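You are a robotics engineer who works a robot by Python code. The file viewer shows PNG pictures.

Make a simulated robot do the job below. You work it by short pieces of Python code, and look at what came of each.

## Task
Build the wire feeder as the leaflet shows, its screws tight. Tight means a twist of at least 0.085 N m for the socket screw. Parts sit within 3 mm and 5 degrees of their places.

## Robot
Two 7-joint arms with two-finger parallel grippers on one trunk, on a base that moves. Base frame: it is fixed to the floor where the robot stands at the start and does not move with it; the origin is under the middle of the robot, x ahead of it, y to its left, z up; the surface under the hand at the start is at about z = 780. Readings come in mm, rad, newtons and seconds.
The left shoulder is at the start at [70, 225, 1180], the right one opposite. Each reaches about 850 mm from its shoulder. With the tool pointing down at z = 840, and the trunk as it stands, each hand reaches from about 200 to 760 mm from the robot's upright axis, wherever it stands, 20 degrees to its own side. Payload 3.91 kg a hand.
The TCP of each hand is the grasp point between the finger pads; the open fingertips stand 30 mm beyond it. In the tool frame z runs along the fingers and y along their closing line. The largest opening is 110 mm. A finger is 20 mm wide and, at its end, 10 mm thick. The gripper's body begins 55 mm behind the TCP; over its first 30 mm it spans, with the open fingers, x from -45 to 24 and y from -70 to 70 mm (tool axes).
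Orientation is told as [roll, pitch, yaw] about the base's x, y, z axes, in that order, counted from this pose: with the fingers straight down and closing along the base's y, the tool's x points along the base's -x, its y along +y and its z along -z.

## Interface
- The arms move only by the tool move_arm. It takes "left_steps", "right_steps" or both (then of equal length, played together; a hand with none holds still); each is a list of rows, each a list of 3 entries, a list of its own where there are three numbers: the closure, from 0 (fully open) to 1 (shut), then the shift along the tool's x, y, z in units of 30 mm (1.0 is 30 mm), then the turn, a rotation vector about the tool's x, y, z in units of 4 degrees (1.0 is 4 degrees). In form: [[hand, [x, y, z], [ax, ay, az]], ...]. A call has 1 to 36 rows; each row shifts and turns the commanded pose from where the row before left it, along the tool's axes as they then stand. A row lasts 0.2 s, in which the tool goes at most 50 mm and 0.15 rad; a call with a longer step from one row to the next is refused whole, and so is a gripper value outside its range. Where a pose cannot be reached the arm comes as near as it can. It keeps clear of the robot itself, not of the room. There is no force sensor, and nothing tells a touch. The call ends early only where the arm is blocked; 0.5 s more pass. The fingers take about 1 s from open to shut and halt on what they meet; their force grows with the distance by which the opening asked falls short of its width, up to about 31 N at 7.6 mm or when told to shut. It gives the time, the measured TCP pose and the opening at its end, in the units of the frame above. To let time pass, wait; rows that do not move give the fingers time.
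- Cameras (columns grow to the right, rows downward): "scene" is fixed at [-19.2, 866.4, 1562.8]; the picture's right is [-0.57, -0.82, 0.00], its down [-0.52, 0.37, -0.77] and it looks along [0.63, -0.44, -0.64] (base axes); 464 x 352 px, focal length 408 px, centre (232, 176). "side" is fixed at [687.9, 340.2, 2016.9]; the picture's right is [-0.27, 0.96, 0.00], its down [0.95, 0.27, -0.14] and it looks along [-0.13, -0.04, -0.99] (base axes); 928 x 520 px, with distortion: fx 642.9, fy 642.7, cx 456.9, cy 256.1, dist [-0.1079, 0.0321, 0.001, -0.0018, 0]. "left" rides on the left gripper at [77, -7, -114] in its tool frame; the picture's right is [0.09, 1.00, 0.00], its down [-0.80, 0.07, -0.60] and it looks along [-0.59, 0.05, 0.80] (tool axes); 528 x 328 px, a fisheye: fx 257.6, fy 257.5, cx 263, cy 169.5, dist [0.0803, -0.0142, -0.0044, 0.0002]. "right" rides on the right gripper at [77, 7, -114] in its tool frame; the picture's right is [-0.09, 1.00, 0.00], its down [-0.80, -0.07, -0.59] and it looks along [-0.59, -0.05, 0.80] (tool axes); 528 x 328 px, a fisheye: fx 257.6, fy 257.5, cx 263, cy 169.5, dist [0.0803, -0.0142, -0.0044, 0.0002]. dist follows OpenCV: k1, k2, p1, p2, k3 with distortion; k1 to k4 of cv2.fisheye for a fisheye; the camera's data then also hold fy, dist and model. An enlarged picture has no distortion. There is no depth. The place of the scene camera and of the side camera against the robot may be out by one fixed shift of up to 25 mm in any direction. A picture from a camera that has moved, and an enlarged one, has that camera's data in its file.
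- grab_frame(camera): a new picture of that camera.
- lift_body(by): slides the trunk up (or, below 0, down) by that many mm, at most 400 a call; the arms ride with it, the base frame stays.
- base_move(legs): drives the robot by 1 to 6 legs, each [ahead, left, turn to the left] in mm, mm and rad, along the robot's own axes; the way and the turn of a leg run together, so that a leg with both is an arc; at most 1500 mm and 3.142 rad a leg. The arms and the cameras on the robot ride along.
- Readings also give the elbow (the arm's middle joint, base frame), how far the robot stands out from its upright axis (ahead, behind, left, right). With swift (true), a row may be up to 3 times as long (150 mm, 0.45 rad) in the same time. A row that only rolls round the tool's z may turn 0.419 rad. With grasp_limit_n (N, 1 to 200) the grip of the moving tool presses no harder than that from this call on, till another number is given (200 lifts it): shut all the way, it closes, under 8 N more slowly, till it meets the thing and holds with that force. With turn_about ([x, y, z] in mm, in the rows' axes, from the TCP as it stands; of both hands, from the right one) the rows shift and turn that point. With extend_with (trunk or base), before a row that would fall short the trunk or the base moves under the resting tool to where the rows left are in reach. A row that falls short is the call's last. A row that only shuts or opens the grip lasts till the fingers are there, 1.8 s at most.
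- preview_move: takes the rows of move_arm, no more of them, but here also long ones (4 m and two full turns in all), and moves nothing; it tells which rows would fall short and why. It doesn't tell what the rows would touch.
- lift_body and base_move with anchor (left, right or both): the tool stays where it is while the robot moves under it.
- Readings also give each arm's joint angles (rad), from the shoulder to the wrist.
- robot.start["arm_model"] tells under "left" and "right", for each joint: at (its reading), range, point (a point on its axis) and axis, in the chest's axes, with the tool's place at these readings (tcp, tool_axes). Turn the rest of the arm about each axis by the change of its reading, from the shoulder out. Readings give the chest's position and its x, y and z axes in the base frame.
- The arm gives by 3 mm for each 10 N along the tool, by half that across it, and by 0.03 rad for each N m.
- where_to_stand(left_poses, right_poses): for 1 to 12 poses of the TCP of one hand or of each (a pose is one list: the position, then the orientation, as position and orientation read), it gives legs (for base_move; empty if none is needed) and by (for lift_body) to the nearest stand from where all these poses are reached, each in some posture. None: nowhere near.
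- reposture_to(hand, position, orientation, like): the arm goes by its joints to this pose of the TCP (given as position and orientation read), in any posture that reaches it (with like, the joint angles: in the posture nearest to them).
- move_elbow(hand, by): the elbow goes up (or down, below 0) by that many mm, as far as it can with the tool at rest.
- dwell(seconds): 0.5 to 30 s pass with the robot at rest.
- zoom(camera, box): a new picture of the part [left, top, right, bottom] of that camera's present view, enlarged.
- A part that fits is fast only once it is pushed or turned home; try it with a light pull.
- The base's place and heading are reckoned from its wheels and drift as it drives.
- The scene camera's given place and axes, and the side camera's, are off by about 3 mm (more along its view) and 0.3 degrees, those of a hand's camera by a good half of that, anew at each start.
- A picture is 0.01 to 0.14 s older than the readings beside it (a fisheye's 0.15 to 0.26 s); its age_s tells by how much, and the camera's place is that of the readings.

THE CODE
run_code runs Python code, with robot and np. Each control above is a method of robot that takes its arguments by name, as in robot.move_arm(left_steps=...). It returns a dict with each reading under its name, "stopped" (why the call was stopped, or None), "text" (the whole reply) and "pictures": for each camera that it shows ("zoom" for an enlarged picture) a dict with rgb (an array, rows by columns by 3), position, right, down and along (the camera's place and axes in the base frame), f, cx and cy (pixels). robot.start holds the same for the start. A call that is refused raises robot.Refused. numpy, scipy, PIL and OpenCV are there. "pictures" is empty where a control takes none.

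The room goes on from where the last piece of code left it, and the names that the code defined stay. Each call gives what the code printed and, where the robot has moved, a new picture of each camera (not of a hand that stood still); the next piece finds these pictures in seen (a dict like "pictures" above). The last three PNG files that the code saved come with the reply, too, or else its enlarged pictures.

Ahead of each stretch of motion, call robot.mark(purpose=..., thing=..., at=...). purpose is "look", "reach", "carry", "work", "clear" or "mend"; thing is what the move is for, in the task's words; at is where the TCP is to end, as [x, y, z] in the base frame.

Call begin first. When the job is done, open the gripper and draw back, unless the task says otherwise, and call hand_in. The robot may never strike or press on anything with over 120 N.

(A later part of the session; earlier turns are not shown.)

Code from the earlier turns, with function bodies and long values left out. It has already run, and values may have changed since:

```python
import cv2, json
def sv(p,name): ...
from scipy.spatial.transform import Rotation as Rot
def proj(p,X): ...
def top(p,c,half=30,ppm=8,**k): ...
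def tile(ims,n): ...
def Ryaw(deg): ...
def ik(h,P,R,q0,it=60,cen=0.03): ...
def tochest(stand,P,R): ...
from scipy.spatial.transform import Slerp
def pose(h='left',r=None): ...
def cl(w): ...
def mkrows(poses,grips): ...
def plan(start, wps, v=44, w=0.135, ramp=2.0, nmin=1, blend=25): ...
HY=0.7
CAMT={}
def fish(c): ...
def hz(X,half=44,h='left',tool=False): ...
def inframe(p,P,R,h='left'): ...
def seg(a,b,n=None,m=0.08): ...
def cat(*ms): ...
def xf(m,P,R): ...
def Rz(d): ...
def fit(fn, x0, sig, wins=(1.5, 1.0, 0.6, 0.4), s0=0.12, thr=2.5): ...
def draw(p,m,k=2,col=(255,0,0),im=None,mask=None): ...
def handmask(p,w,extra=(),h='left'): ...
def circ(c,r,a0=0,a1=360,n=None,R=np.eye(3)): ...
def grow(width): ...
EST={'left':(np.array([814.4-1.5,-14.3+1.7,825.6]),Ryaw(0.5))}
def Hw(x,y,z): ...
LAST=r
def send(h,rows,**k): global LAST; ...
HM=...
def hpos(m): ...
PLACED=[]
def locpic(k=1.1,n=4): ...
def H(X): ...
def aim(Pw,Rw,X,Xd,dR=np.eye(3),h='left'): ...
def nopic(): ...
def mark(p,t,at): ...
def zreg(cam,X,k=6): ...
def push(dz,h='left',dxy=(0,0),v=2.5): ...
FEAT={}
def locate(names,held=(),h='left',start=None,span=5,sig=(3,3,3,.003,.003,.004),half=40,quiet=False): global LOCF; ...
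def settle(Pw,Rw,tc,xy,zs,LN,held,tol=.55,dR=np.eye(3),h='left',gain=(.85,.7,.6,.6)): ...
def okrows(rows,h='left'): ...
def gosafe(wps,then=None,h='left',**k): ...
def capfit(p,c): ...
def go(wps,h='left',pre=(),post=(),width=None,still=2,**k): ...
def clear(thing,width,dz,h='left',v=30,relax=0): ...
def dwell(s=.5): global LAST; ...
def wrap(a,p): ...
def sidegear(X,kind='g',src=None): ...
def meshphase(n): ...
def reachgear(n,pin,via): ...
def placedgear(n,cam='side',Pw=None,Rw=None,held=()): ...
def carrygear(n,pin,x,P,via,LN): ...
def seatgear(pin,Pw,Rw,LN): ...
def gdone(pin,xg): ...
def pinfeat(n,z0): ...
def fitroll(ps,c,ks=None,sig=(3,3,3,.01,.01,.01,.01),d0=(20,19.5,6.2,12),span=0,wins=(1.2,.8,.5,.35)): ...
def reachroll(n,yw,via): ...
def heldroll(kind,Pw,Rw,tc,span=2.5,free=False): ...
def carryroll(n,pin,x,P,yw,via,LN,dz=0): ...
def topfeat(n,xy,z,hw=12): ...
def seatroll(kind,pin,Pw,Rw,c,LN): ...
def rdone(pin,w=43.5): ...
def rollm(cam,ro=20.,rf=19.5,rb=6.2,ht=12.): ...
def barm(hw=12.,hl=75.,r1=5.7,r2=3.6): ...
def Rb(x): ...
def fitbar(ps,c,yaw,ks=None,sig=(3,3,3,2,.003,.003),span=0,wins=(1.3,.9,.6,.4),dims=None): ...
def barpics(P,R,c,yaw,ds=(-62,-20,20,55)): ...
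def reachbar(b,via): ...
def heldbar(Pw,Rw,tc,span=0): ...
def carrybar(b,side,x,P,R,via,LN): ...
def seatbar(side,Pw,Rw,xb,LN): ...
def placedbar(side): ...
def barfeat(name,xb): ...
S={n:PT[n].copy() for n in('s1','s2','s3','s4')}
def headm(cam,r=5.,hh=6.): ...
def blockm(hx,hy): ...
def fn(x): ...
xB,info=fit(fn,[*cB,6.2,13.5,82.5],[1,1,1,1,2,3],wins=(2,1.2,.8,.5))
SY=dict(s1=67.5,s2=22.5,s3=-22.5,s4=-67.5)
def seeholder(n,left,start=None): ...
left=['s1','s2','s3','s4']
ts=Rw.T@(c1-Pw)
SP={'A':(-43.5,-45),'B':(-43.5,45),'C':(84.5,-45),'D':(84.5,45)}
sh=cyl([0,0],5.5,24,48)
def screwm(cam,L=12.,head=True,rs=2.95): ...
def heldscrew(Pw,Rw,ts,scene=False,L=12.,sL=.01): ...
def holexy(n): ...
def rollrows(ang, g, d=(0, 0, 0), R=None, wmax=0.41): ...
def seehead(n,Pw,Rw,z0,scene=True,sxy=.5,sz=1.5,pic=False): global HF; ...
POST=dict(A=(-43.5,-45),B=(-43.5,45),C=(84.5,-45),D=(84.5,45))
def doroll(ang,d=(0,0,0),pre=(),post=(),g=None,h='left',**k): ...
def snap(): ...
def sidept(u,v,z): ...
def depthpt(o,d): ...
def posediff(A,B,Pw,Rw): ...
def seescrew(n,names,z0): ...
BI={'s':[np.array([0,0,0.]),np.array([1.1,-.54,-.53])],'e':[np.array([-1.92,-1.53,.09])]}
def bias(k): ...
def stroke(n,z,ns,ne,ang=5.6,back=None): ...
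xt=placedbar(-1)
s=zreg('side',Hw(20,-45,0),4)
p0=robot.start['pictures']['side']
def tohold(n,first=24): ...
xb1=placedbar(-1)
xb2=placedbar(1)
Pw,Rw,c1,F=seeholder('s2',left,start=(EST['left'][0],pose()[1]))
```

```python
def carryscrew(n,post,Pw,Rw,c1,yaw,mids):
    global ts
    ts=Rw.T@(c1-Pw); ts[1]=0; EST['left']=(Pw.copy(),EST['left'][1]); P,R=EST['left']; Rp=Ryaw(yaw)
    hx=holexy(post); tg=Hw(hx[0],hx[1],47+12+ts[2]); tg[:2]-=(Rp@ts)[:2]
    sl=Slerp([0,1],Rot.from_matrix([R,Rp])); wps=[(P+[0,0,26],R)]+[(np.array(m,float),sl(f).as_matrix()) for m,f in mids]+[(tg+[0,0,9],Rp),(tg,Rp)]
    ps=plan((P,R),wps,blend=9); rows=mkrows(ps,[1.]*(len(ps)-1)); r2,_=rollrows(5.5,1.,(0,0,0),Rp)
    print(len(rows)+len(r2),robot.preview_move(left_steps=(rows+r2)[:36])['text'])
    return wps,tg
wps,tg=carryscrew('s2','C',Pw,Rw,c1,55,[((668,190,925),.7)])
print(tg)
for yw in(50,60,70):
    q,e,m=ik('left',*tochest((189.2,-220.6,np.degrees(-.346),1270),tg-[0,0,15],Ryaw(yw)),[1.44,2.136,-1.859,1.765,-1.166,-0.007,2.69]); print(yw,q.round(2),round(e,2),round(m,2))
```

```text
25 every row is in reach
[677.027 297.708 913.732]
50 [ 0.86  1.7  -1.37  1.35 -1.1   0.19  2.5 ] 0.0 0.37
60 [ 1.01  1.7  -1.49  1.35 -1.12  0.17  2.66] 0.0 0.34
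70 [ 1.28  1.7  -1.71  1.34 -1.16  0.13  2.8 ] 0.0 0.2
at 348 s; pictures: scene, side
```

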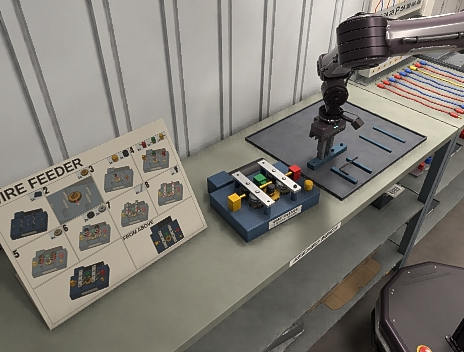

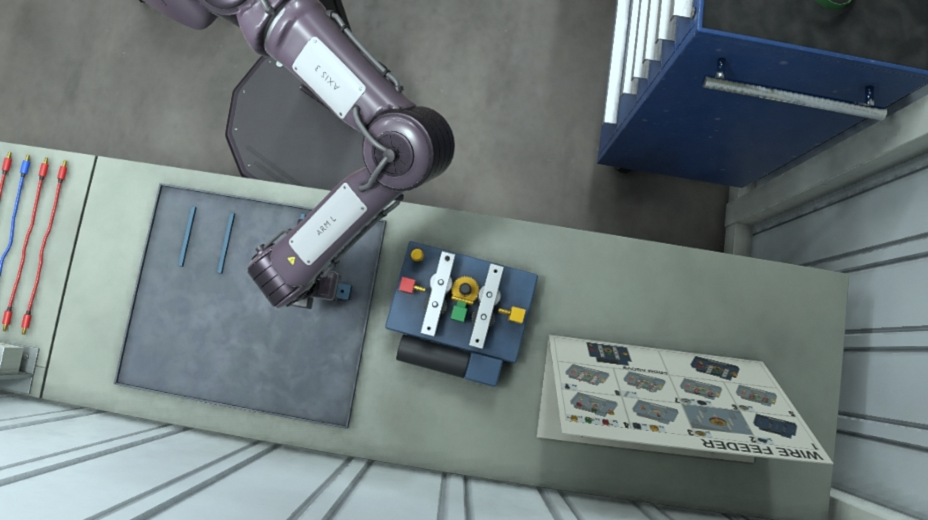

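```python
def carryscrew(n,post,Pw,Rw,c1,yaw,mids):
    global ts
    ts=Rw.T@(c1-Pw); ts[1]=0; R=EST['left'][1]; P=Pw.copy(); Rp=Ryaw(yaw)
    hx=holexy(post); tg=Hw(hx[0],hx[1],47+12+ts[2]); tg[:2]-=(Rp@ts)[:2]
    mark('reach','socket screw',P); send('left',[[1.,[0,0,0],[0,0,0]]])
    if not 6<LAST['left_width']<10.5: raise RuntimeError('grip')
    mark('carry','socket screw',tg-[0,0,14])
    pre=mkrows([(P,R),(P+[0,0,5],R),(P+[0,0,17],R)],[1.,1.]); P=P+[0,0,17]; EST['left']=(P,R)
    sl=Slerp([0,1],Rot.from_matrix([R,Rp])); wps=[(P+[0,0,14],R)]+[(np.array(m,float),sl(f).as_matrix()) for m,f in mids]+[(tg+[0,0,9],Rp),(tg,Rp)]
    go(wps,pre=pre,blend=12,ramp=1.6,still=4); left.remove(n)
carryscrew('s2','C',Pw,Rw,c1,60,[((668,190,925),.7)])
for n_ in ['P1','P2','P3','P4']: FEAT['t'+n_]=(FEAT[n_][0]+[0,0,3],lambda cam,c=FEAT[n_][0]:circ(c,HM['rf'],n=24))
NC=['Rf','Rn','red','green','tP1','tP3']
Pw,Rw=locate(NC,[sh]); cc,tip,F=heldscrew(Pw,Rw,ts,scene=True,L=12.3,sL=.3)
sv(locpic(.9,6),'a.png'); sv(tile([draw(F[0][0],F[0][1],1,mask=F[0][2]),draw(F[1][0],F[1][1],3,mask=F[1][2])[250:800,400:1000]],2),'b.png')
```

```text
t 348.7 left [661.2, 70.7, 832.7] [-0.11  0.06  6.19] w 8.0 q [1.295, 1.466, -1.885, 1.808, -0.997, -0.159, 2.332] chest z 1274.1 
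t 352.0 left [678.5, 296.5, 914.7] [-0.23  0.17 59.76] w 8.0 q [1.339, 1.737, -1.695, 1.37, -1.227, 0.11, 2.616] chest z 1269.8 
   reading-est [ 1.5 -1.2  1. ] [-0.26 -0.11 -0.24]
locate: TCP in H [ 85.91 -42.44  89.7 ] ori [-0.15  0.1  59.73] vs est [ 0.34  0.77 -0.03] n 133/195 rms 0.051 sd [0.11 0.13 0.23] 
held screw: head in tool [ 0.66 -0.08 30.74] tip in tool [ 0.65 -0.06 43.04] lean [0.  0.1] L 12.3 tip H [ 85.68 -43.15  46.66] 72 0.062 [0.12 0.08 0.21 0.01 0.01 0.22]
at 352 s; pictures: scene, left, side, b.png
```

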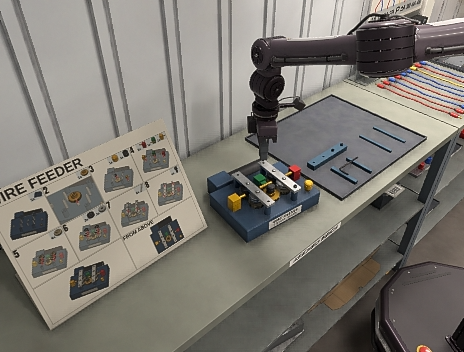

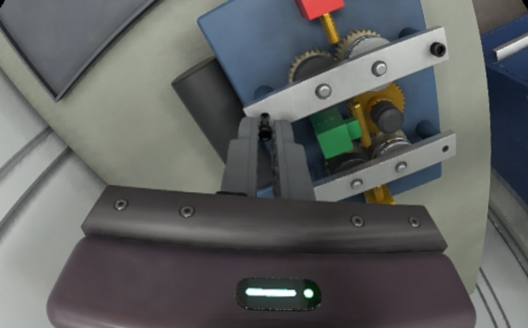

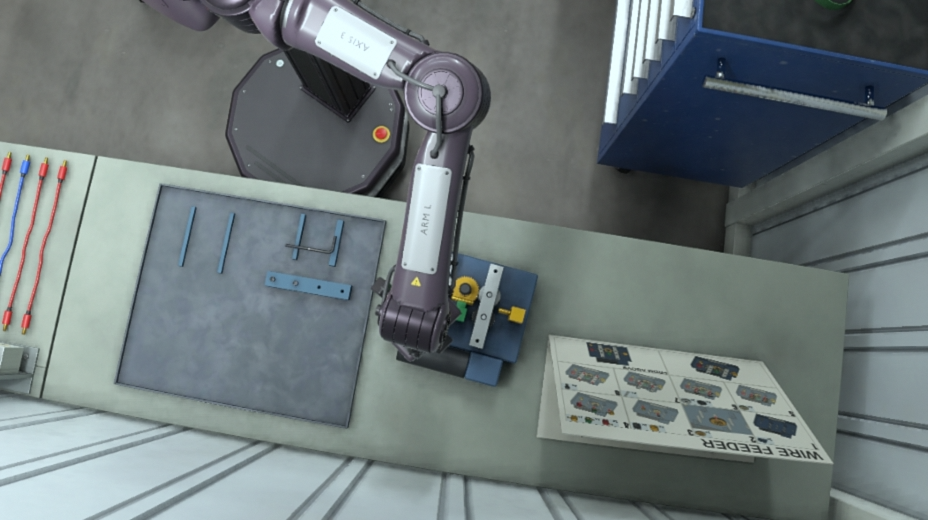

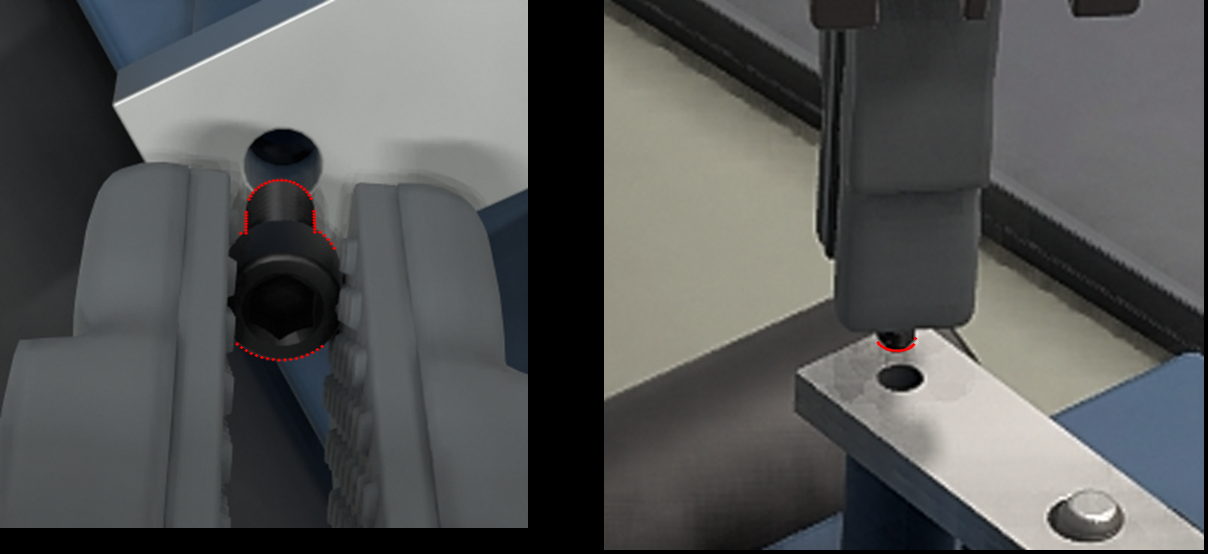

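```python
INS={'A'}
def barfeat(name,xb):
    c=H(xb[:3]); Rm=Rz(xb[3]-HY)
    for e,s in(('n',-1),('f',1)):
        pn={'Rn':'A','Rf':'C','Ln':'B','Lf':'D'}[name+e]
        FEAT[name+e]=(c+Rm@[s*64,0,3],lambda cam,s=s,pn=pn:xf(cat(*([] if pn in INS else [circ([s*64,0,0],3.52,n=28)]),seg([s*75.05,-12,0],[s*75.05,12,0],14),seg([s*45,-12,0],[s*75,-12,0],14),seg([s*45,12,0],[s*75,12,0],14)),c,Rm))
barfeat('R',xb1); barfeat('L',xb2)
NC=['Rf','Rn','red','green','tP1','tP3','Ln']
Pw,Rw=locate(NC,[sh]); cc,tip,F=heldscrew(Pw,Rw,ts,scene=True,L=12.3,sL=.01); ts=Rw.T@(cc-Pw); tt=Rw.T@(tip-Pw)
hx=holexy('C')
Pw,Rw,e=settle(Pw,Rw,tt,hx,[42,41.3],NC,[sh],tol=.9); print(e)
if e<.95:
    c=H(Pw+Rw@tt); go([aim(Pw,Rw,Pw+Rw@tt,Hw(*(c[:2]+.5*(hx-c[:2])),36.5))],v=2.5,ramp=1); INS.add('C')
    Pw,Rw=locate(NC,[sh]); print('tip',H(Pw+Rw@tt).round(2))
sv(tile([hz([0,0,34],26,tool=True)['rgb'],zreg('scene',Hw(84.5,-45,45))['rgb']],2),'a.png')
```

```text
locate: TCP in H [ 86.04 -42.53  89.99] ori [-0.2   0.14 59.64] vs est [0.48 0.69 0.26] n 179/237 rms 0.059 sd [0.1  0.09 0.2 ] 
held screw: head in tool [ 0.65 -0.08 30.77] tip in tool [ 0.64 -0.05 43.07] lean [0.  0.1] L 12.3 tip H [ 85.83 -43.26  46.92] 78 0.065 [0.1  0.08 0.14 0.01 0.01 0.01]
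t 353.3 left [678.2, 296.3, 909.5] [-0.23  0.17 59.76] w 8.0 q [1.332, 1.731, -1.705, 1.367, -1.21, 0.113, 2.62] chest z 1269.8 
   reading-est [ 1.3 -1.6  0.4] [-0.26 -0.11 -0.24]
locate: TCP in H [ 86.26 -42.75  85.  ] ori [-0.2   0.11 59.63] vs est [ 0.77  0.27 -0.07] n 192/235 rms 0.06 sd [0.09 0.09 0.2 ] 
   part at [ 86.07 -43.46  41.93]
t 354.2 left [678.1, 295.4, 909.5] [-0.23  0.17 59.76] w 8.0 q [1.332, 1.733, -1.705, 1.372, -1.208, 0.113, 2.621] chest z 1269.8 
   reading-est [ 1.  -2.6  1.1] [-0.26 -0.11 -0.24]
locate: TCP in H [ 85.52 -43.56  85.13] ori [-0.25  0.09 59.6 ] vs est [-0.12 -0.56  0.76] n 184/236 rms 0.057 sd [0.09 0.09 0.21] 
   part at [ 85.36 -44.28  42.06]
0.49472175852497025
t 355.5 left [678.1, 296.5, 903.3] [-0.23  0.17 59.76] w 8.0 q [1.321, 1.724, -1.721, 1.36, -1.185, 0.122, 2.623] chest z 1269.8 
   reading-est [ 1.2 -1.1 -0.3] [-0.26 -0.11 -0.24]
locate: TCP in H [ 85.31 -42.07  78.25] ori [-0.15  0.1  59.63] vs est [-0.14  1.26 -1.32] n 193/234 rms 0.061 sd [0.09 0.08 0.19] 
tip [ 85.08 -42.76  35.18]
at 356 s; pictures: scene, left, side, a.png
```

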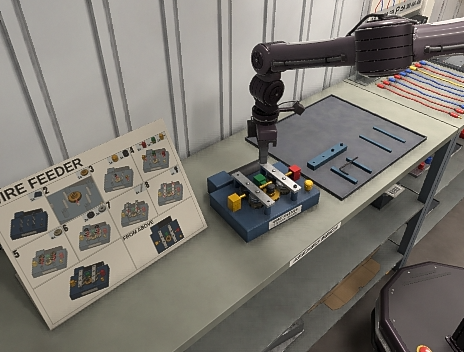

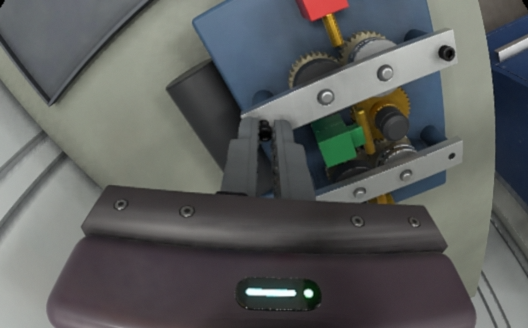

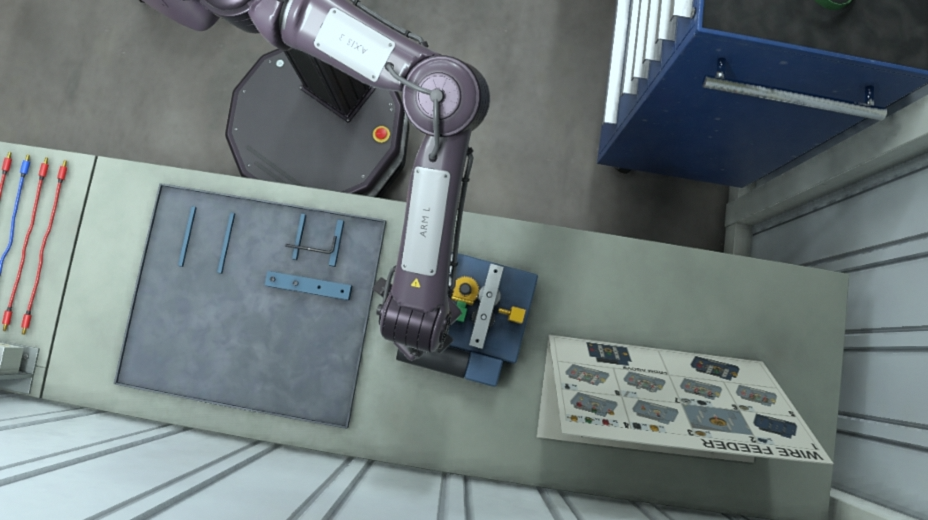

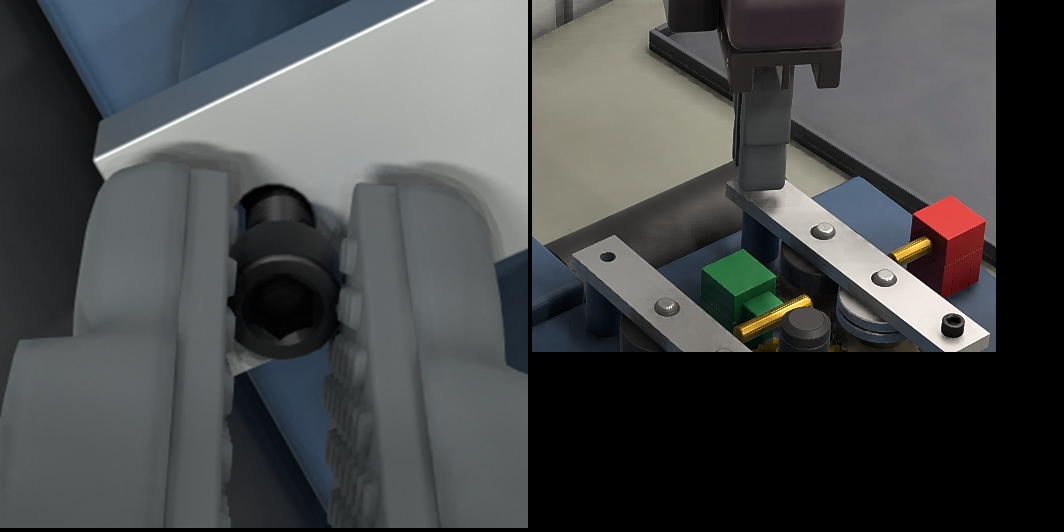

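```python
EST['left']=(Pw.copy(),EST['left'][1])
push(.8,dxy=(-.55,-1.9))
xb1=placedbar(-1); barfeat('R',xb1); print(holexy('C'))
Pw,Rw=locate(NC,[sh]); c=H(Pw+Rw@tt); print('tip',c.round(2))
e=np.array(POST['C'])-c[:2]
if np.linalg.norm(e)<1.0:
    go([aim(Pw,Rw,Pw+Rw@tt,Hw(*(c[:2]+.6*e),29.8))],v=2.5,ramp=1)
    Pw,Rw=locate(NC,[sh]); cc,tip,F=heldscrew(Pw,Rw,ts,L=12.3)
sv(tile([hz([0,0,34],26,tool=True)['rgb'],zreg('scene',Hw(84.5,-45,45))['rgb']],2),'a.png')
```

```text
t 356.4 left [677.2, 296.0, 902.3] [-0.23  0.17 59.76] w 8.0 q [1.321, 1.726, -1.721, 1.368, -1.183, 0.119, 2.627] chest z 1269.8 
   reading-est [ 1.  -1.   0.8] [-0.26 -0.11 -0.24]
placed bar [ 20.89 -44.59  40.16] 0.85 [0.12 0.03] 215 0.096
[ 84.883 -43.644]
locate: TCP in H [ 85.13 -43.29  78.41] ori [-0.28  0.29 59.59] vs est [0.39 0.68 0.96] n 183/235 rms 0.069 sd [0.09 0.1  0.23] 
tip [ 84.91 -44.15  35.34]
t 357.7 left [677.5, 294.0, 901.3] [-0.23  0.   59.82] w 7.9 q [1.314, 1.723, -1.726, 1.367, -1.169, 0.12, 2.634] chest z 1270.2 
   reading-est [ 1.2 -3.1  4.4] [-0.11 -0.2  -0.18]
locate: TCP in H [ 85.11 -44.32  76.16] ori [-0.37  0.14 59.68] vs est [ 0.23 -0.52  3.29] n 177/238 rms 0.06 sd [0.08 0.09 0.21] 
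held screw: head in tool [ 0.78  0.06 30.78] tip in tool [ 0.56  0.12 43.08] lean [ 0.1 -0.9] L 12.3 tip H [ 84.9  -44.97  33.08] 26 0.028 [0.19 0.14 0.29 0.01 0.03 0.01]
at 358 s; pictures: scene, side, a.png
```

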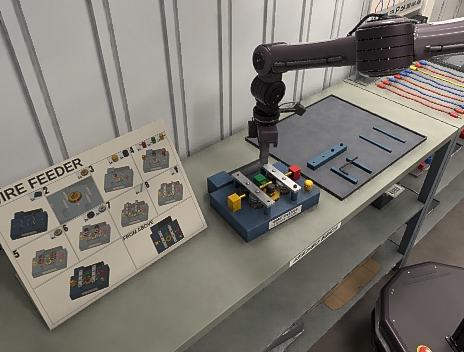

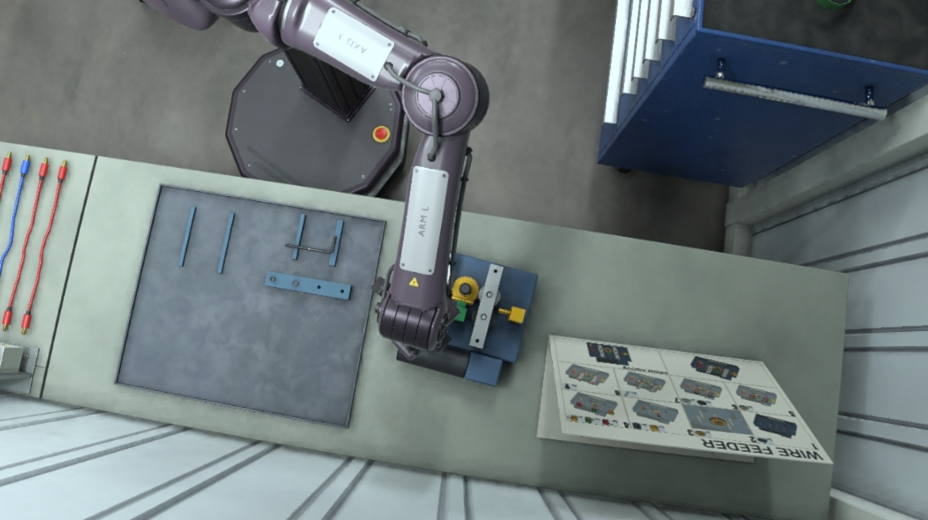

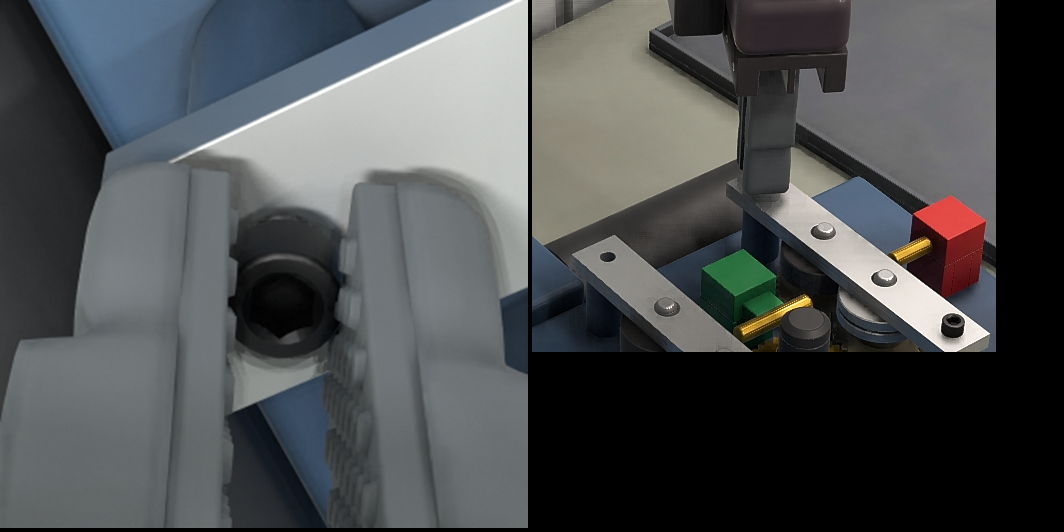

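```python
def upbar(n):
    global xb1,xb2
    if n in'AC': xb1=placedbar(-1); barfeat('R',xb1)
    else: xb2=placedbar(1); barfeat('L',xb2)
def seescrew(n,names,z0):
    upbar(n)
    Pw,Rw=locate(names,[sh],start=(EST['left'][0],pose()[1])); z=seehead(n,Pw,Rw,z0,scene=False,sxy=.1,sz=.8)
    return Pw,Rw,z[2]
def zgrip(z): return max(72.4,z+30.3)
def bias(k):
    a=np.array(BI[k]).reshape(-1,3); b=np.array(BI['e' if k=='s' else 's']).reshape(-1,3); sg=1 if k=='e' else -1
    if len(a)+len(b)==0: return np.zeros(3)
    if len(b)==0: return a.mean(0)
    o=b.mean(0)+sg*SYS
    return (a.sum(0)+.7*o)/(len(a)+.7)
SYS=np.array([-1.,-1.3,1.])
def stroke(n,z,ns,ne,ang=5.6,back=None,first=False):
    back=ang if back is None else back; z1=max(z-ang/2/np.pi,40)
    te=Hw(*POST[n],zgrip(z)-(z-z1)*.8); mark('work','socket screw',te)
    if first: doroll(ang,(0,0,-.2),post=grow(20))
    else: doroll(ang,te-bias('e')-EST['left'][0],pre=[[1.,[0,0,0],[0,0,0]]],post=grow(20))
    Pw,Rw,z=seescrew(n,ne,z1); BI['e'].append(Pw-EST['left'][0])
    if back:
        doroll(-back,Hw(*POST[n],zgrip(z1))-bias('s')-EST['left'][0])
        Pw,Rw,z=seescrew(n,ns,z1); BI['s'].append(Pw-EST['left'][0])
    return Pw,Rw,z
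BIA=BI; BI={'s':[],'e':[]}
rows,_=rollrows(5.6,1.,(0,0,-.2),EST['left'][1]); assert okrows(rows)
Pw,Rw,z=stroke('C',45.2,NC,NC,first=True)
sv(tile([draw(HF[0][0],HF[0][1],1,mask=HF[0][2]),zreg('scene',Hw(84.5,-45,45))['rgb']],2),'a.png')
```

```text
t 361.7 left [678.3, 294.7, 897.6] [ 0.23  0.06 98.95] w 20.5 q [0.93, 1.724, -1.412, 1.388, -1.115, 0.173, -2.922] chest z 1264.3 
placed bar [ 20.9  -44.75  40.15] 0.7 [0.09 0.02] 249 0.105
locate: TCP in H [ 85.88 -44.78  71.67] ori [ 0.26  0.05 98.83] vs est [ 1.01 -0.97 -1.  ] n 116/144 rms 0.058 sd [0.13 0.14 0.19] 
head C underside at [ 84.62 -44.97  44.29] 36 0.08 [0.08 0.1  0.23]
t 365.1 left [673.2, 291.9, 900.7] [ 0.    0.   59.82] w 20.5 q [1.232, 1.744, -1.634, 1.403, -1.185, 0.12, 2.648] chest z 1261.3 
placed bar [ 20.92 -44.78  40.12] 0.68 [0.1  0.04] 218 0.094
locate: TCP in H [ 81.8  -45.62  76.74] ori [-0.06  0.12 59.34] vs est [-0.69 -0.32  0.13] n 180/235 rms 0.059 sd [0.08 0.09 0.2 ] 
head C underside at [ 84.55 -45.02  44.38] 32 0.067 [0.08 0.09 0.23]
at 365 s; pictures: scene, left, side, a.png
```

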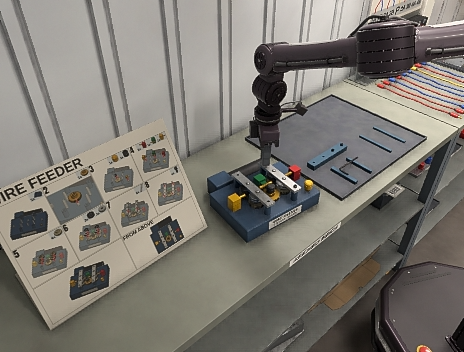

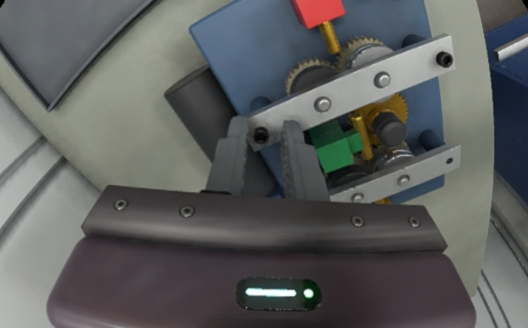

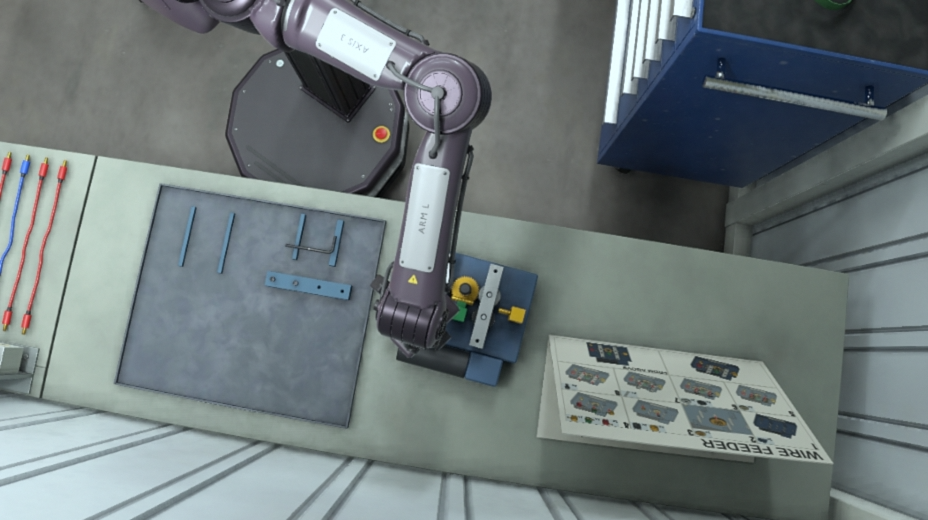

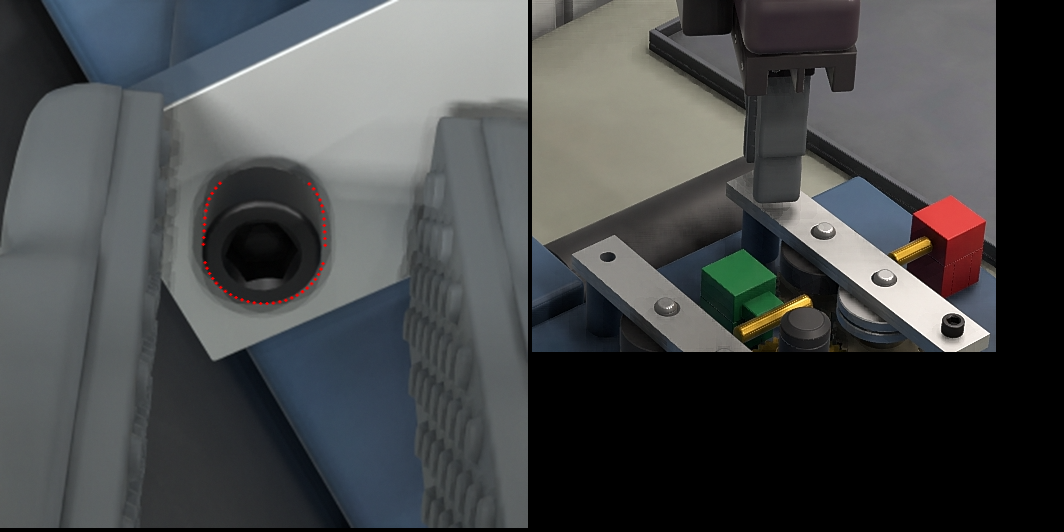

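```python
SYS=np.zeros(3)
def centre(n,z,Pw,tol=1.3):
    ts_=Hw(*POST[n],zgrip(z)); e=ts_-Pw
    if np.linalg.norm(e[:2])<tol and -1.2<e[2]<1.8: return []
    P,R=EST['left']; d=.5*(e+(ts_-bias('s')-P)); EST['left']=(P+d,R); print('   centring by',d.round(2))
    return mkrows([(P,R),(P+d,R)],[cl(17)])
def stroke(n,z,ns,ne,Pw=None,ang=5.6,back=None,first=False):
    back=ang if back is None else back; z1=max(z-ang/2/np.pi,40)
    te=Hw(*POST[n],zgrip(z)-(z-z1)*.8); mark('work','socket screw',te)
    if first: doroll(ang,(0,0,-.2),post=grow(20))
    else:
        pre=centre(n,z,Pw); doroll(ang,te-bias('e')-EST['left'][0],pre=pre+[[1.,[0,0,0],[0,0,0]]],post=grow(20))
    Pw,Rw,zm_=seescrew(n,ne,z1); BI['e'].append(Pw-EST['left'][0])
    if back:
        doroll(-back,Hw(*POST[n],zgrip(z1))-bias('s')-EST['left'][0])
        Pw,Rw,zm_=seescrew(n,ns,z1); BI['s'].append(Pw-EST['left'][0])
    print('== expected',round(z1,2),'seen',round(zm_,2))
    if abs(zm_-z1)>.7: raise RuntimeError('height')
    return Pw,Rw,z1
z=44.33
for i in range(4): Pw,Rw,z=stroke('C',z,NC,NC,Pw)
sv(tile([draw(HF[0][0],HF[0][1],1,mask=HF[0][2]),zreg('scene',Hw(84.5,-45,45))['rgb']],2),'a.png')
```

```text
centring by [ 2.34  0.78 -1.88]
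t 369.6 left [674.8, 292.9, 899.1] [-0.11  0.17 98.95] w 19.6 q [0.853, 1.745, -1.342, 1.414, -1.107, 0.188, -2.909] chest z 1261.2 
placed bar [ 20.97 -44.82  40.05] 0.67 [0.07 0.06] 256 0.101
locate: TCP in H [ 83.61 -45.74  73.04] ori [ 0.03  0.2  98.63] vs est [-0.57 -1.45 -1.41] n 114/141 rms 0.052 sd [0.12 0.14 0.2 ] 
head C underside at [ 84.61 -44.99  43.12] 40 0.064 [0.06 0.1  0.22]
t 373.2 left [676.2, 294.1, 898.0] [ 0.06  0.11 60.05] w 19.6 q [1.133, 1.731, -1.55, 1.386, -1.175, 0.145, 2.651] chest z 1257.2 
placed bar [ 21.23 -45.08  39.76] 0.7 [0.1  0.02] 229 0.101
locate: TCP in H [ 84.5  -45.99  72.73] ori [-0.06  0.   59.73] vs est [-0.3  -1.68 -1.42] n 176/245 rms 0.075 sd [0.08 0.11 0.19] 
head C underside at [ 84.54 -45.04  42.56] 33 0.073 [0.08 0.1  0.23]
== expected 43.44 seen 42.56
Traceback (most recent call last):
  File "code125", line 22, in <module>
    for i in range(4): Pw,Rw,z=stroke('C',z,NC,NC,Pw)
                               ~~~~~~^^^^^^^^^^^^^^^^
  File "code125", line 19, in stroke
    if abs(zm_-z1)>.7: raise RuntimeError('height')
                       ^^^^^^^^^^^^^^^^^^^^^^^^^^^^
RuntimeError: height
at 373 s; pictures: scene, left, side, 1284_zoom.png, 1285_zoom.png, 1286_zoom.png
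```

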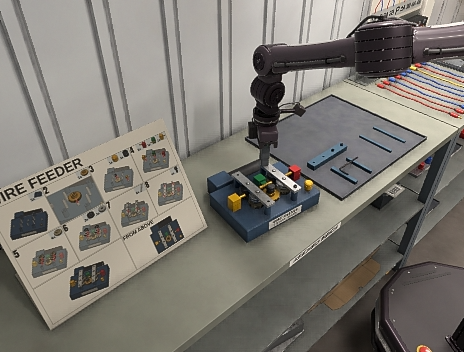

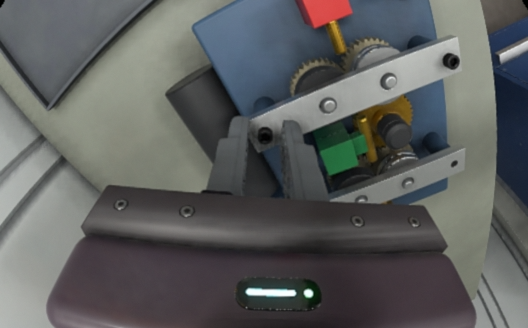

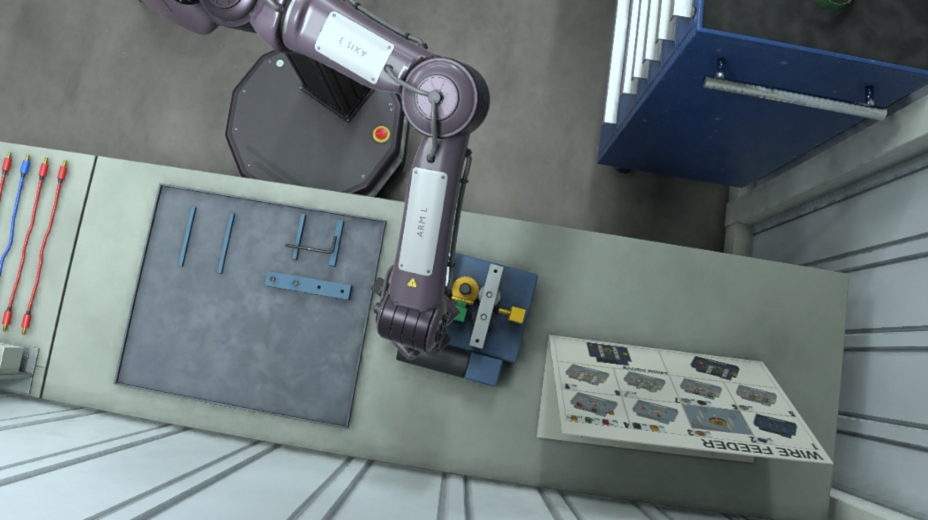

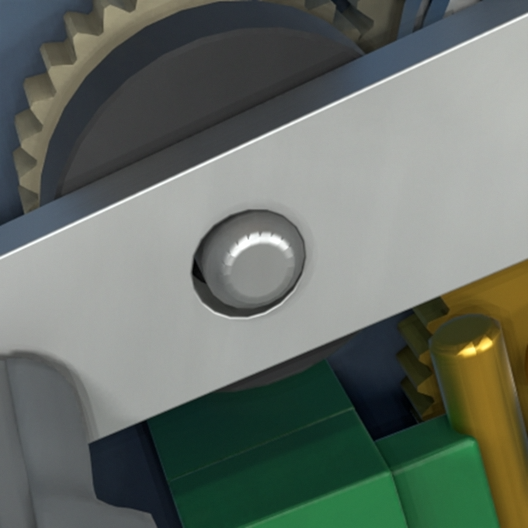

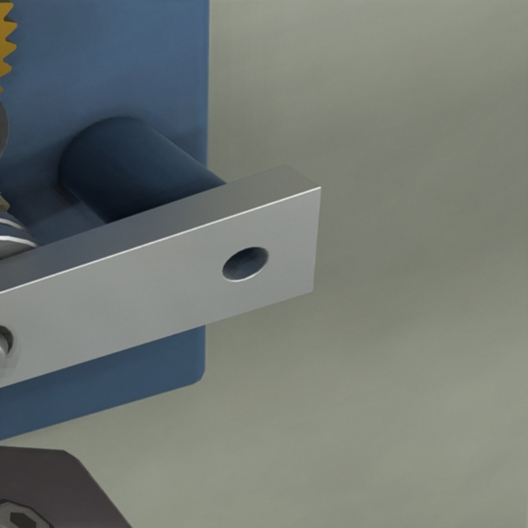

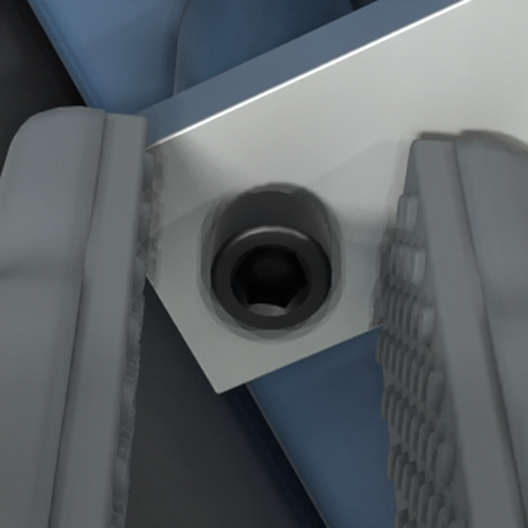

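```python
def placedbar(side):
    c=Hw(20.5,45*side,40.05 if side<0 else 40.15); ps=[zreg('side',c),zreg('scene',c)]; xb=xb1 if side<0 else xb2
    x,info,F=fitbar(ps,np.array([xb[0],xb[1],c[2]]),xb[3],sig=(.5,.5,.01,.5,.0003,.0003),wins=(1,.7,.5)); print('placed bar',H(x[:3]).round(2),round(x[3]-HY,2),info['n'],info['rms']); return x
def hexang(q,c):
    # angle of a socket corner (mod 60), counter-clockwise from world x
    g=cv2.cvtColor(q['rgb'],cv2.COLOR_RGB2GRAY).astype(np.float32); g=np.log(cv2.GaussianBlur(g,(0,0),.8)+6)
    d=c-q['position']; a0=np.degrees(np.arctan2(d[1],d[0])); sc=[]
    angs=np.arange(0,60,1.)
    for a in angs:
        s=0
        for k in range(6):
            f=np.radians(a+30+60*k); 
            if np.cos(f-np.radians(a0))<-.3: continue
            nrm=np.array([np.cos(f),np.sin(f),0]); t=np.array([-nrm[1],nrm[0],0]); u=np.linspace(-1.3,1.3,9)[:,None]; best=[]
            for r in np.arange(2.2,3.01,.1):
                v=[]
                for dr in(-.2,.2):
                    uv=(proj(q,c+[0,0,-.5]+nrm*(r+dr)+u*t)-.5).astype(np.float32); v.append(cv2.remap(g,uv[None,:,0],uv[None,:,1],cv2.INTER_LINEAR)[0])
                best.append((v[1]-v[0]).mean())
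            s+=max(best)*min(1,(np.cos(f-np.radians(a0))+.3)/.6)
        sc.append(s)
    sc=np.array(sc); ph=np.angle((sc*np.exp(2j*np.pi*angs/60)).sum())*60/2/np.pi%60
    return ph,angs[sc.argmax()],round(float(sc.max()-sc.min()),2)
def socket(n,Pw,Rw,z,show_=False):
    c=Hw(*POST[n],z+6); p=hz(c,24); q=inframe(p,Pw,Rw); k=handmask(p,LAST['left_width'])
    a=np.degrees(np.arctan2(*(q['position']-c)[1::-1])); m=circ([0,0,-.5],4.97,a+95,a+265,n=30)
    x,info=fit(lambda x:[(q,xf(m,c+[x[0],x[1],0],np.eye(3)),k)],[0,0],[1,1],wins=(.8,.5,.3),thr=1.5); c=c+[x[0],x[1],0]
    ph=hexang(q,c); im=top(q,c,7,30,marks=False); im=(255*(im/255.)**.55).astype(np.uint8)
    for k in range(6):
        f=np.radians(ph[0]+60*k); cv2.circle(im,(int(210+30*3.8*np.sin(f)),int(210+30*3.8*np.cos(f))),3,(255,0,0),-1)
    print('socket',n,np.round(ph,1),x.round(2)); return ph[0],im
Pw,Rw,zm_=seescrew('C',NC,43.44); BI['s'][-1]=Pw-EST['left'][0]
ph,im=socket('C',Pw,Rw,43.3); sv(im,'a.png')
```

```text
placed bar [ 20.99 -44.86  40.05] 0.68 221 0.106
locate: TCP in H [ 84.43 -45.5   72.78] ori [-0.04  0.23 59.87] vs est [-0.37 -1.19 -1.38] n 197/245 rms 0.059 sd [0.07 0.09 0.15] 
head C underside at [ 84.5  -45.01  42.94] 35 0.06 [0.07 0.09 0.22]
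socket C [27.3 28.   1.6] [-0.12 -0.23]
at 373 s; pictures: a.png
```

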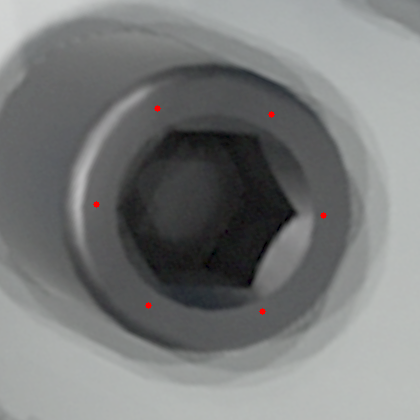

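```python
PH={}
def stroke(n,z,ns,ne,Pw=None,ang=5.6,back=None,first=False):
    back=ang if back is None else back; z1=max(z-ang/2/np.pi,40)
    te=Hw(*POST[n],zgrip(z)-(z-z1)*.8); mark('work','socket screw',te)
    if first: doroll(ang,(0,0,-.2),post=grow(20))
    else:
        pre=centre(n,z,Pw); doroll(ang,te-bias('e')-EST['left'][0],pre=pre+[[1.,[0,0,0],[0,0,0]]],post=grow(20))
    Pw,Rw,zm_=seescrew(n,ne,z1); BI['e'].append(Pw-EST['left'][0]); ph,im=socket(n,Pw,Rw,z1); zz=[zm_]
    if back:
        doroll(-back,Hw(*POST[n],zgrip(z1))-bias('s')-EST['left'][0])
        Pw,Rw,zm_=seescrew(n,ns,z1); BI['s'].append(Pw-EST['left'][0]); ph,im=socket(n,Pw,Rw,z1); zz.append(zm_)
    slip=(ph-(PH[n]-np.degrees(ang))+15)%60-15 if n in PH else 0; PH[n]=ph; SIM.append(im)
    print('== expected',round(z1,2),'seen',np.round(zz,2),'slip (mod 60)',round(slip,1))
    if abs(np.mean(zz)-z1)>.8: raise RuntimeError('height')
    return Pw,Rw,z1
PH['C']=ph; z=43.2; SIM=[]
for i in range(3): Pw,Rw,z=stroke('C',z,NC,NC,Pw)
sv(tile(SIM,3),'a.png')
```

```text
t 377.8 left [676.9, 293.5, 899.2] [-0.06  0.11 99.12] w 20.0 q [0.73, 1.756, -1.236, 1.422, -1.093, 0.208, -2.889] chest z 1255.7 
placed bar [ 21.01 -44.84  40.05] 0.69 276 0.111
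locate: TCP in H [ 83.82 -46.36  74.43] ori [ 0.04  0.11 98.95] vs est [-0.64 -2.46  0.59] n 120/142 rms 0.061 sd [0.12 0.13 0.2 ] 
head C underside at [ 84.63 -44.97  42.18] 43 0.064 [0.06 0.1  0.22]
socket C [6.  7.  1.5] [ 0.3  -0.04]
t 381.3 left [675.9, 292.8, 897.1] [ 0.17  0.06 60.1 ] w 20.0 q [1.089, 1.738, -1.506, 1.401, -1.175, 0.141, 2.662] chest z 1254.8 
placed bar [ 20.99 -44.83  40.05] 0.72 222 0.101
locate: TCP in H [ 83.35 -45.52  72.54] ori [ 0.29 -0.04 59.65] vs est [-1.55 -1.51 -0.69] n 186/236 rms 0.053 sd [0.06 0.08 0.16] 
head C underside at [ 84.5  -45.    42.23] 34 0.051 [0.07 0.09 0.21]
socket C [6.8 8.  1.9] [-0.05 -0.05]
== expected 42.31 seen [42.18 42.23] slip (mod 60) 0.3
t 385.9 left [675.3, 294.3, 896.3] [ 0.    0.17 99.06] w 20.3 q [0.62, 1.775, -1.159, 1.431, -1.061, 0.236, -2.873] chest z 1251.2 
placed bar [ 21.01 -44.83  40.05] 0.71 270 0.108
locate: TCP in H [ 82.21 -43.16  71.03] ori [-0.02  0.24 98.9 ] vs est [-2.53  0.3  -1.48] n 115/151 rms 0.055 sd [0.1  0.12 0.19] 
head C underside at [ 84.65 -44.97  41.36] 38 0.08 [0.07 0.1  0.23]
socket C [43.5 44.   1.6] [ 0.33 -0.  ]
t 389.4 left [677.3, 293.8, 896.7] [ 0.17  0.06 59.76] w 20.3 q [1.042, 1.738, -1.463, 1.4, -1.175, 0.152, 2.662] chest z 1251.1 
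placed bar [ 20.99 -44.84  40.05] 0.69 214 0.093
locate: TCP in H [ 84.55 -45.2   71.38] ori [ 0.3   0.05 59.54] vs est [-0.78 -1.23 -1.69] n 190/245 rms 0.056 sd [0.07 0.08 0.15] 
head C underside at [ 84.5 -45.   41.2] 38 0.056 [0.07 0.09 0.21]
socket C [44.  43.   1.6] [-0.07 -0.12]
== expected 41.42 seen [41.36 41.2 ] slip (mod 60) -1.9
t 394.1 left [677.5, 293.5, 896.5] [ 0.23  0.06 98.84] w 19.6 q [0.585, 1.772, -1.117, 1.429, -1.073, 0.237, -2.873] chest z 1248.6 
placed bar [ 21.01 -44.9   40.05] 0.77 282 0.111
locate: TCP in H [ 85.59 -46.63  71.83] ori [ 0.16  0.11 98.73] vs est [ 0.4  -2.75 -0.69] n 112/136 rms 0.058 sd [0.12 0.13 0.2 ] 
head C underside at [ 84.63 -44.97  40.56] 36 0.079 [0.07 0.1  0.23]
socket C [28.4 28.   1.8] [0.32 0.03]
t 397.6 left [676.9, 293.7, 897.4] [ 0.06  0.17 59.76] w 19.6 q [0.946, 1.749, -1.384, 1.407, -1.161, 0.173, 2.67] chest z 1248.8 
placed bar [ 21.   -44.94  40.05] 0.74 218 0.096
locate: TCP in H [ 84.26 -45.07  72.4 ] ori [ 0.17  0.15 59.37] vs est [-1.03 -1.2  -0.89] n 197/245 rms 0.05 sd [0.06 0.08 0.14] 
head C underside at [ 84.5  -45.    40.26] 39 0.05 [0.07 0.09 0.21]
socket C [27.3 28.   1.7] [-0.09 -0.15]
== expected 40.53 seen [40.56 40.26] slip (mod 60) 4.2
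at 398 s; pictures: scene, side, a.png
```

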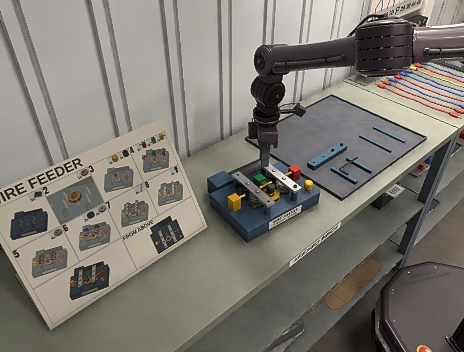

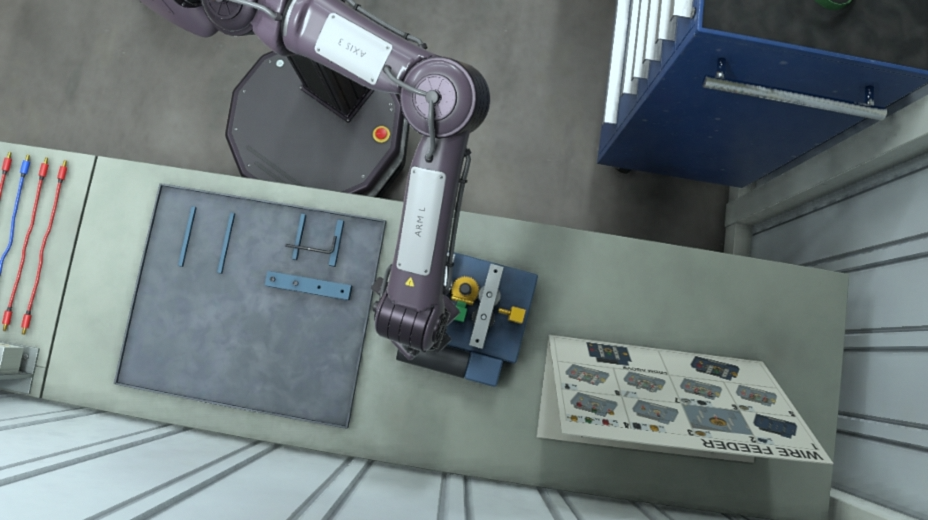

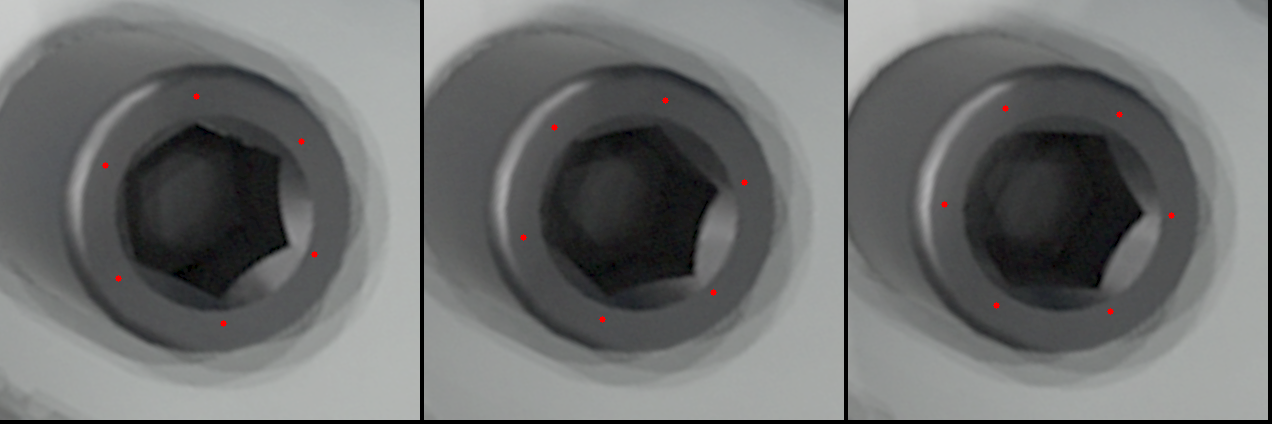

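```python
NALL=['Rf','Rn','red','green','tP1','tP3','Ln','Lf','yellow','tP2','tP4']
def visible(names):
    P,R=EST['left']; out=[]
    for n in names:
        Xt=R.T@(Hw(*(FEAT[n][0]-[0,0,3]))-P); u,v=fish(CAMT['left'][1]@(Xt-CAMT['left'][0]))
        if 10<u<518 and 8<v<185+(u-100)*.05: out.append(n)
    return out
def look(n,z0=40):
    nm=visible(NALL); Pw,Rw=locate(nm,[sh],start=(EST['left'][0]+bias('s'),pose()[1])); ph,im=socket(n,Pw,Rw,z0); SIM.append(im); return Pw,Rw,ph
SIM=[]
mark('work','socket screw',Hw(*POST['C'],72))
doroll(3.5,(0,0,-.3),pre=[[1.,[0,0,0],[0,0,0]]]); print(visible(NALL))
Pw,Rw,ph1=look('C'); print('slip',(ph1-(PH['C']-np.degrees(3.5)))%60, 'w',LAST['left_width'])
sv(tile(SIM,3),'a.png')
```

```text
t 401.0 left [677.3, 293.6, 897.7] [  -0.17    0.11 -140.95] w 9.0 q [0.637, 1.77, -1.159, 1.431, -1.08, 0.222, -0.78] chest z 1250.0 
['Rf', 'green', 'tP3', 'Ln', 'Lf', 'yellow', 'tP2', 'tP4']
locate: TCP in H [ 84.48 -45.07  72.33] ori [  -0.09    0.09 -140.73] vs est [-0.81 -1.2  -0.66] n 224/301 rms 0.065 sd [0.08 0.06 0.17] 
socket C [3.7 5.  0.9] [-0.1  -0.11]
slip 56.97686846877494 w 9.0
at 401 s; pictures: scene, left, side, a.png
```

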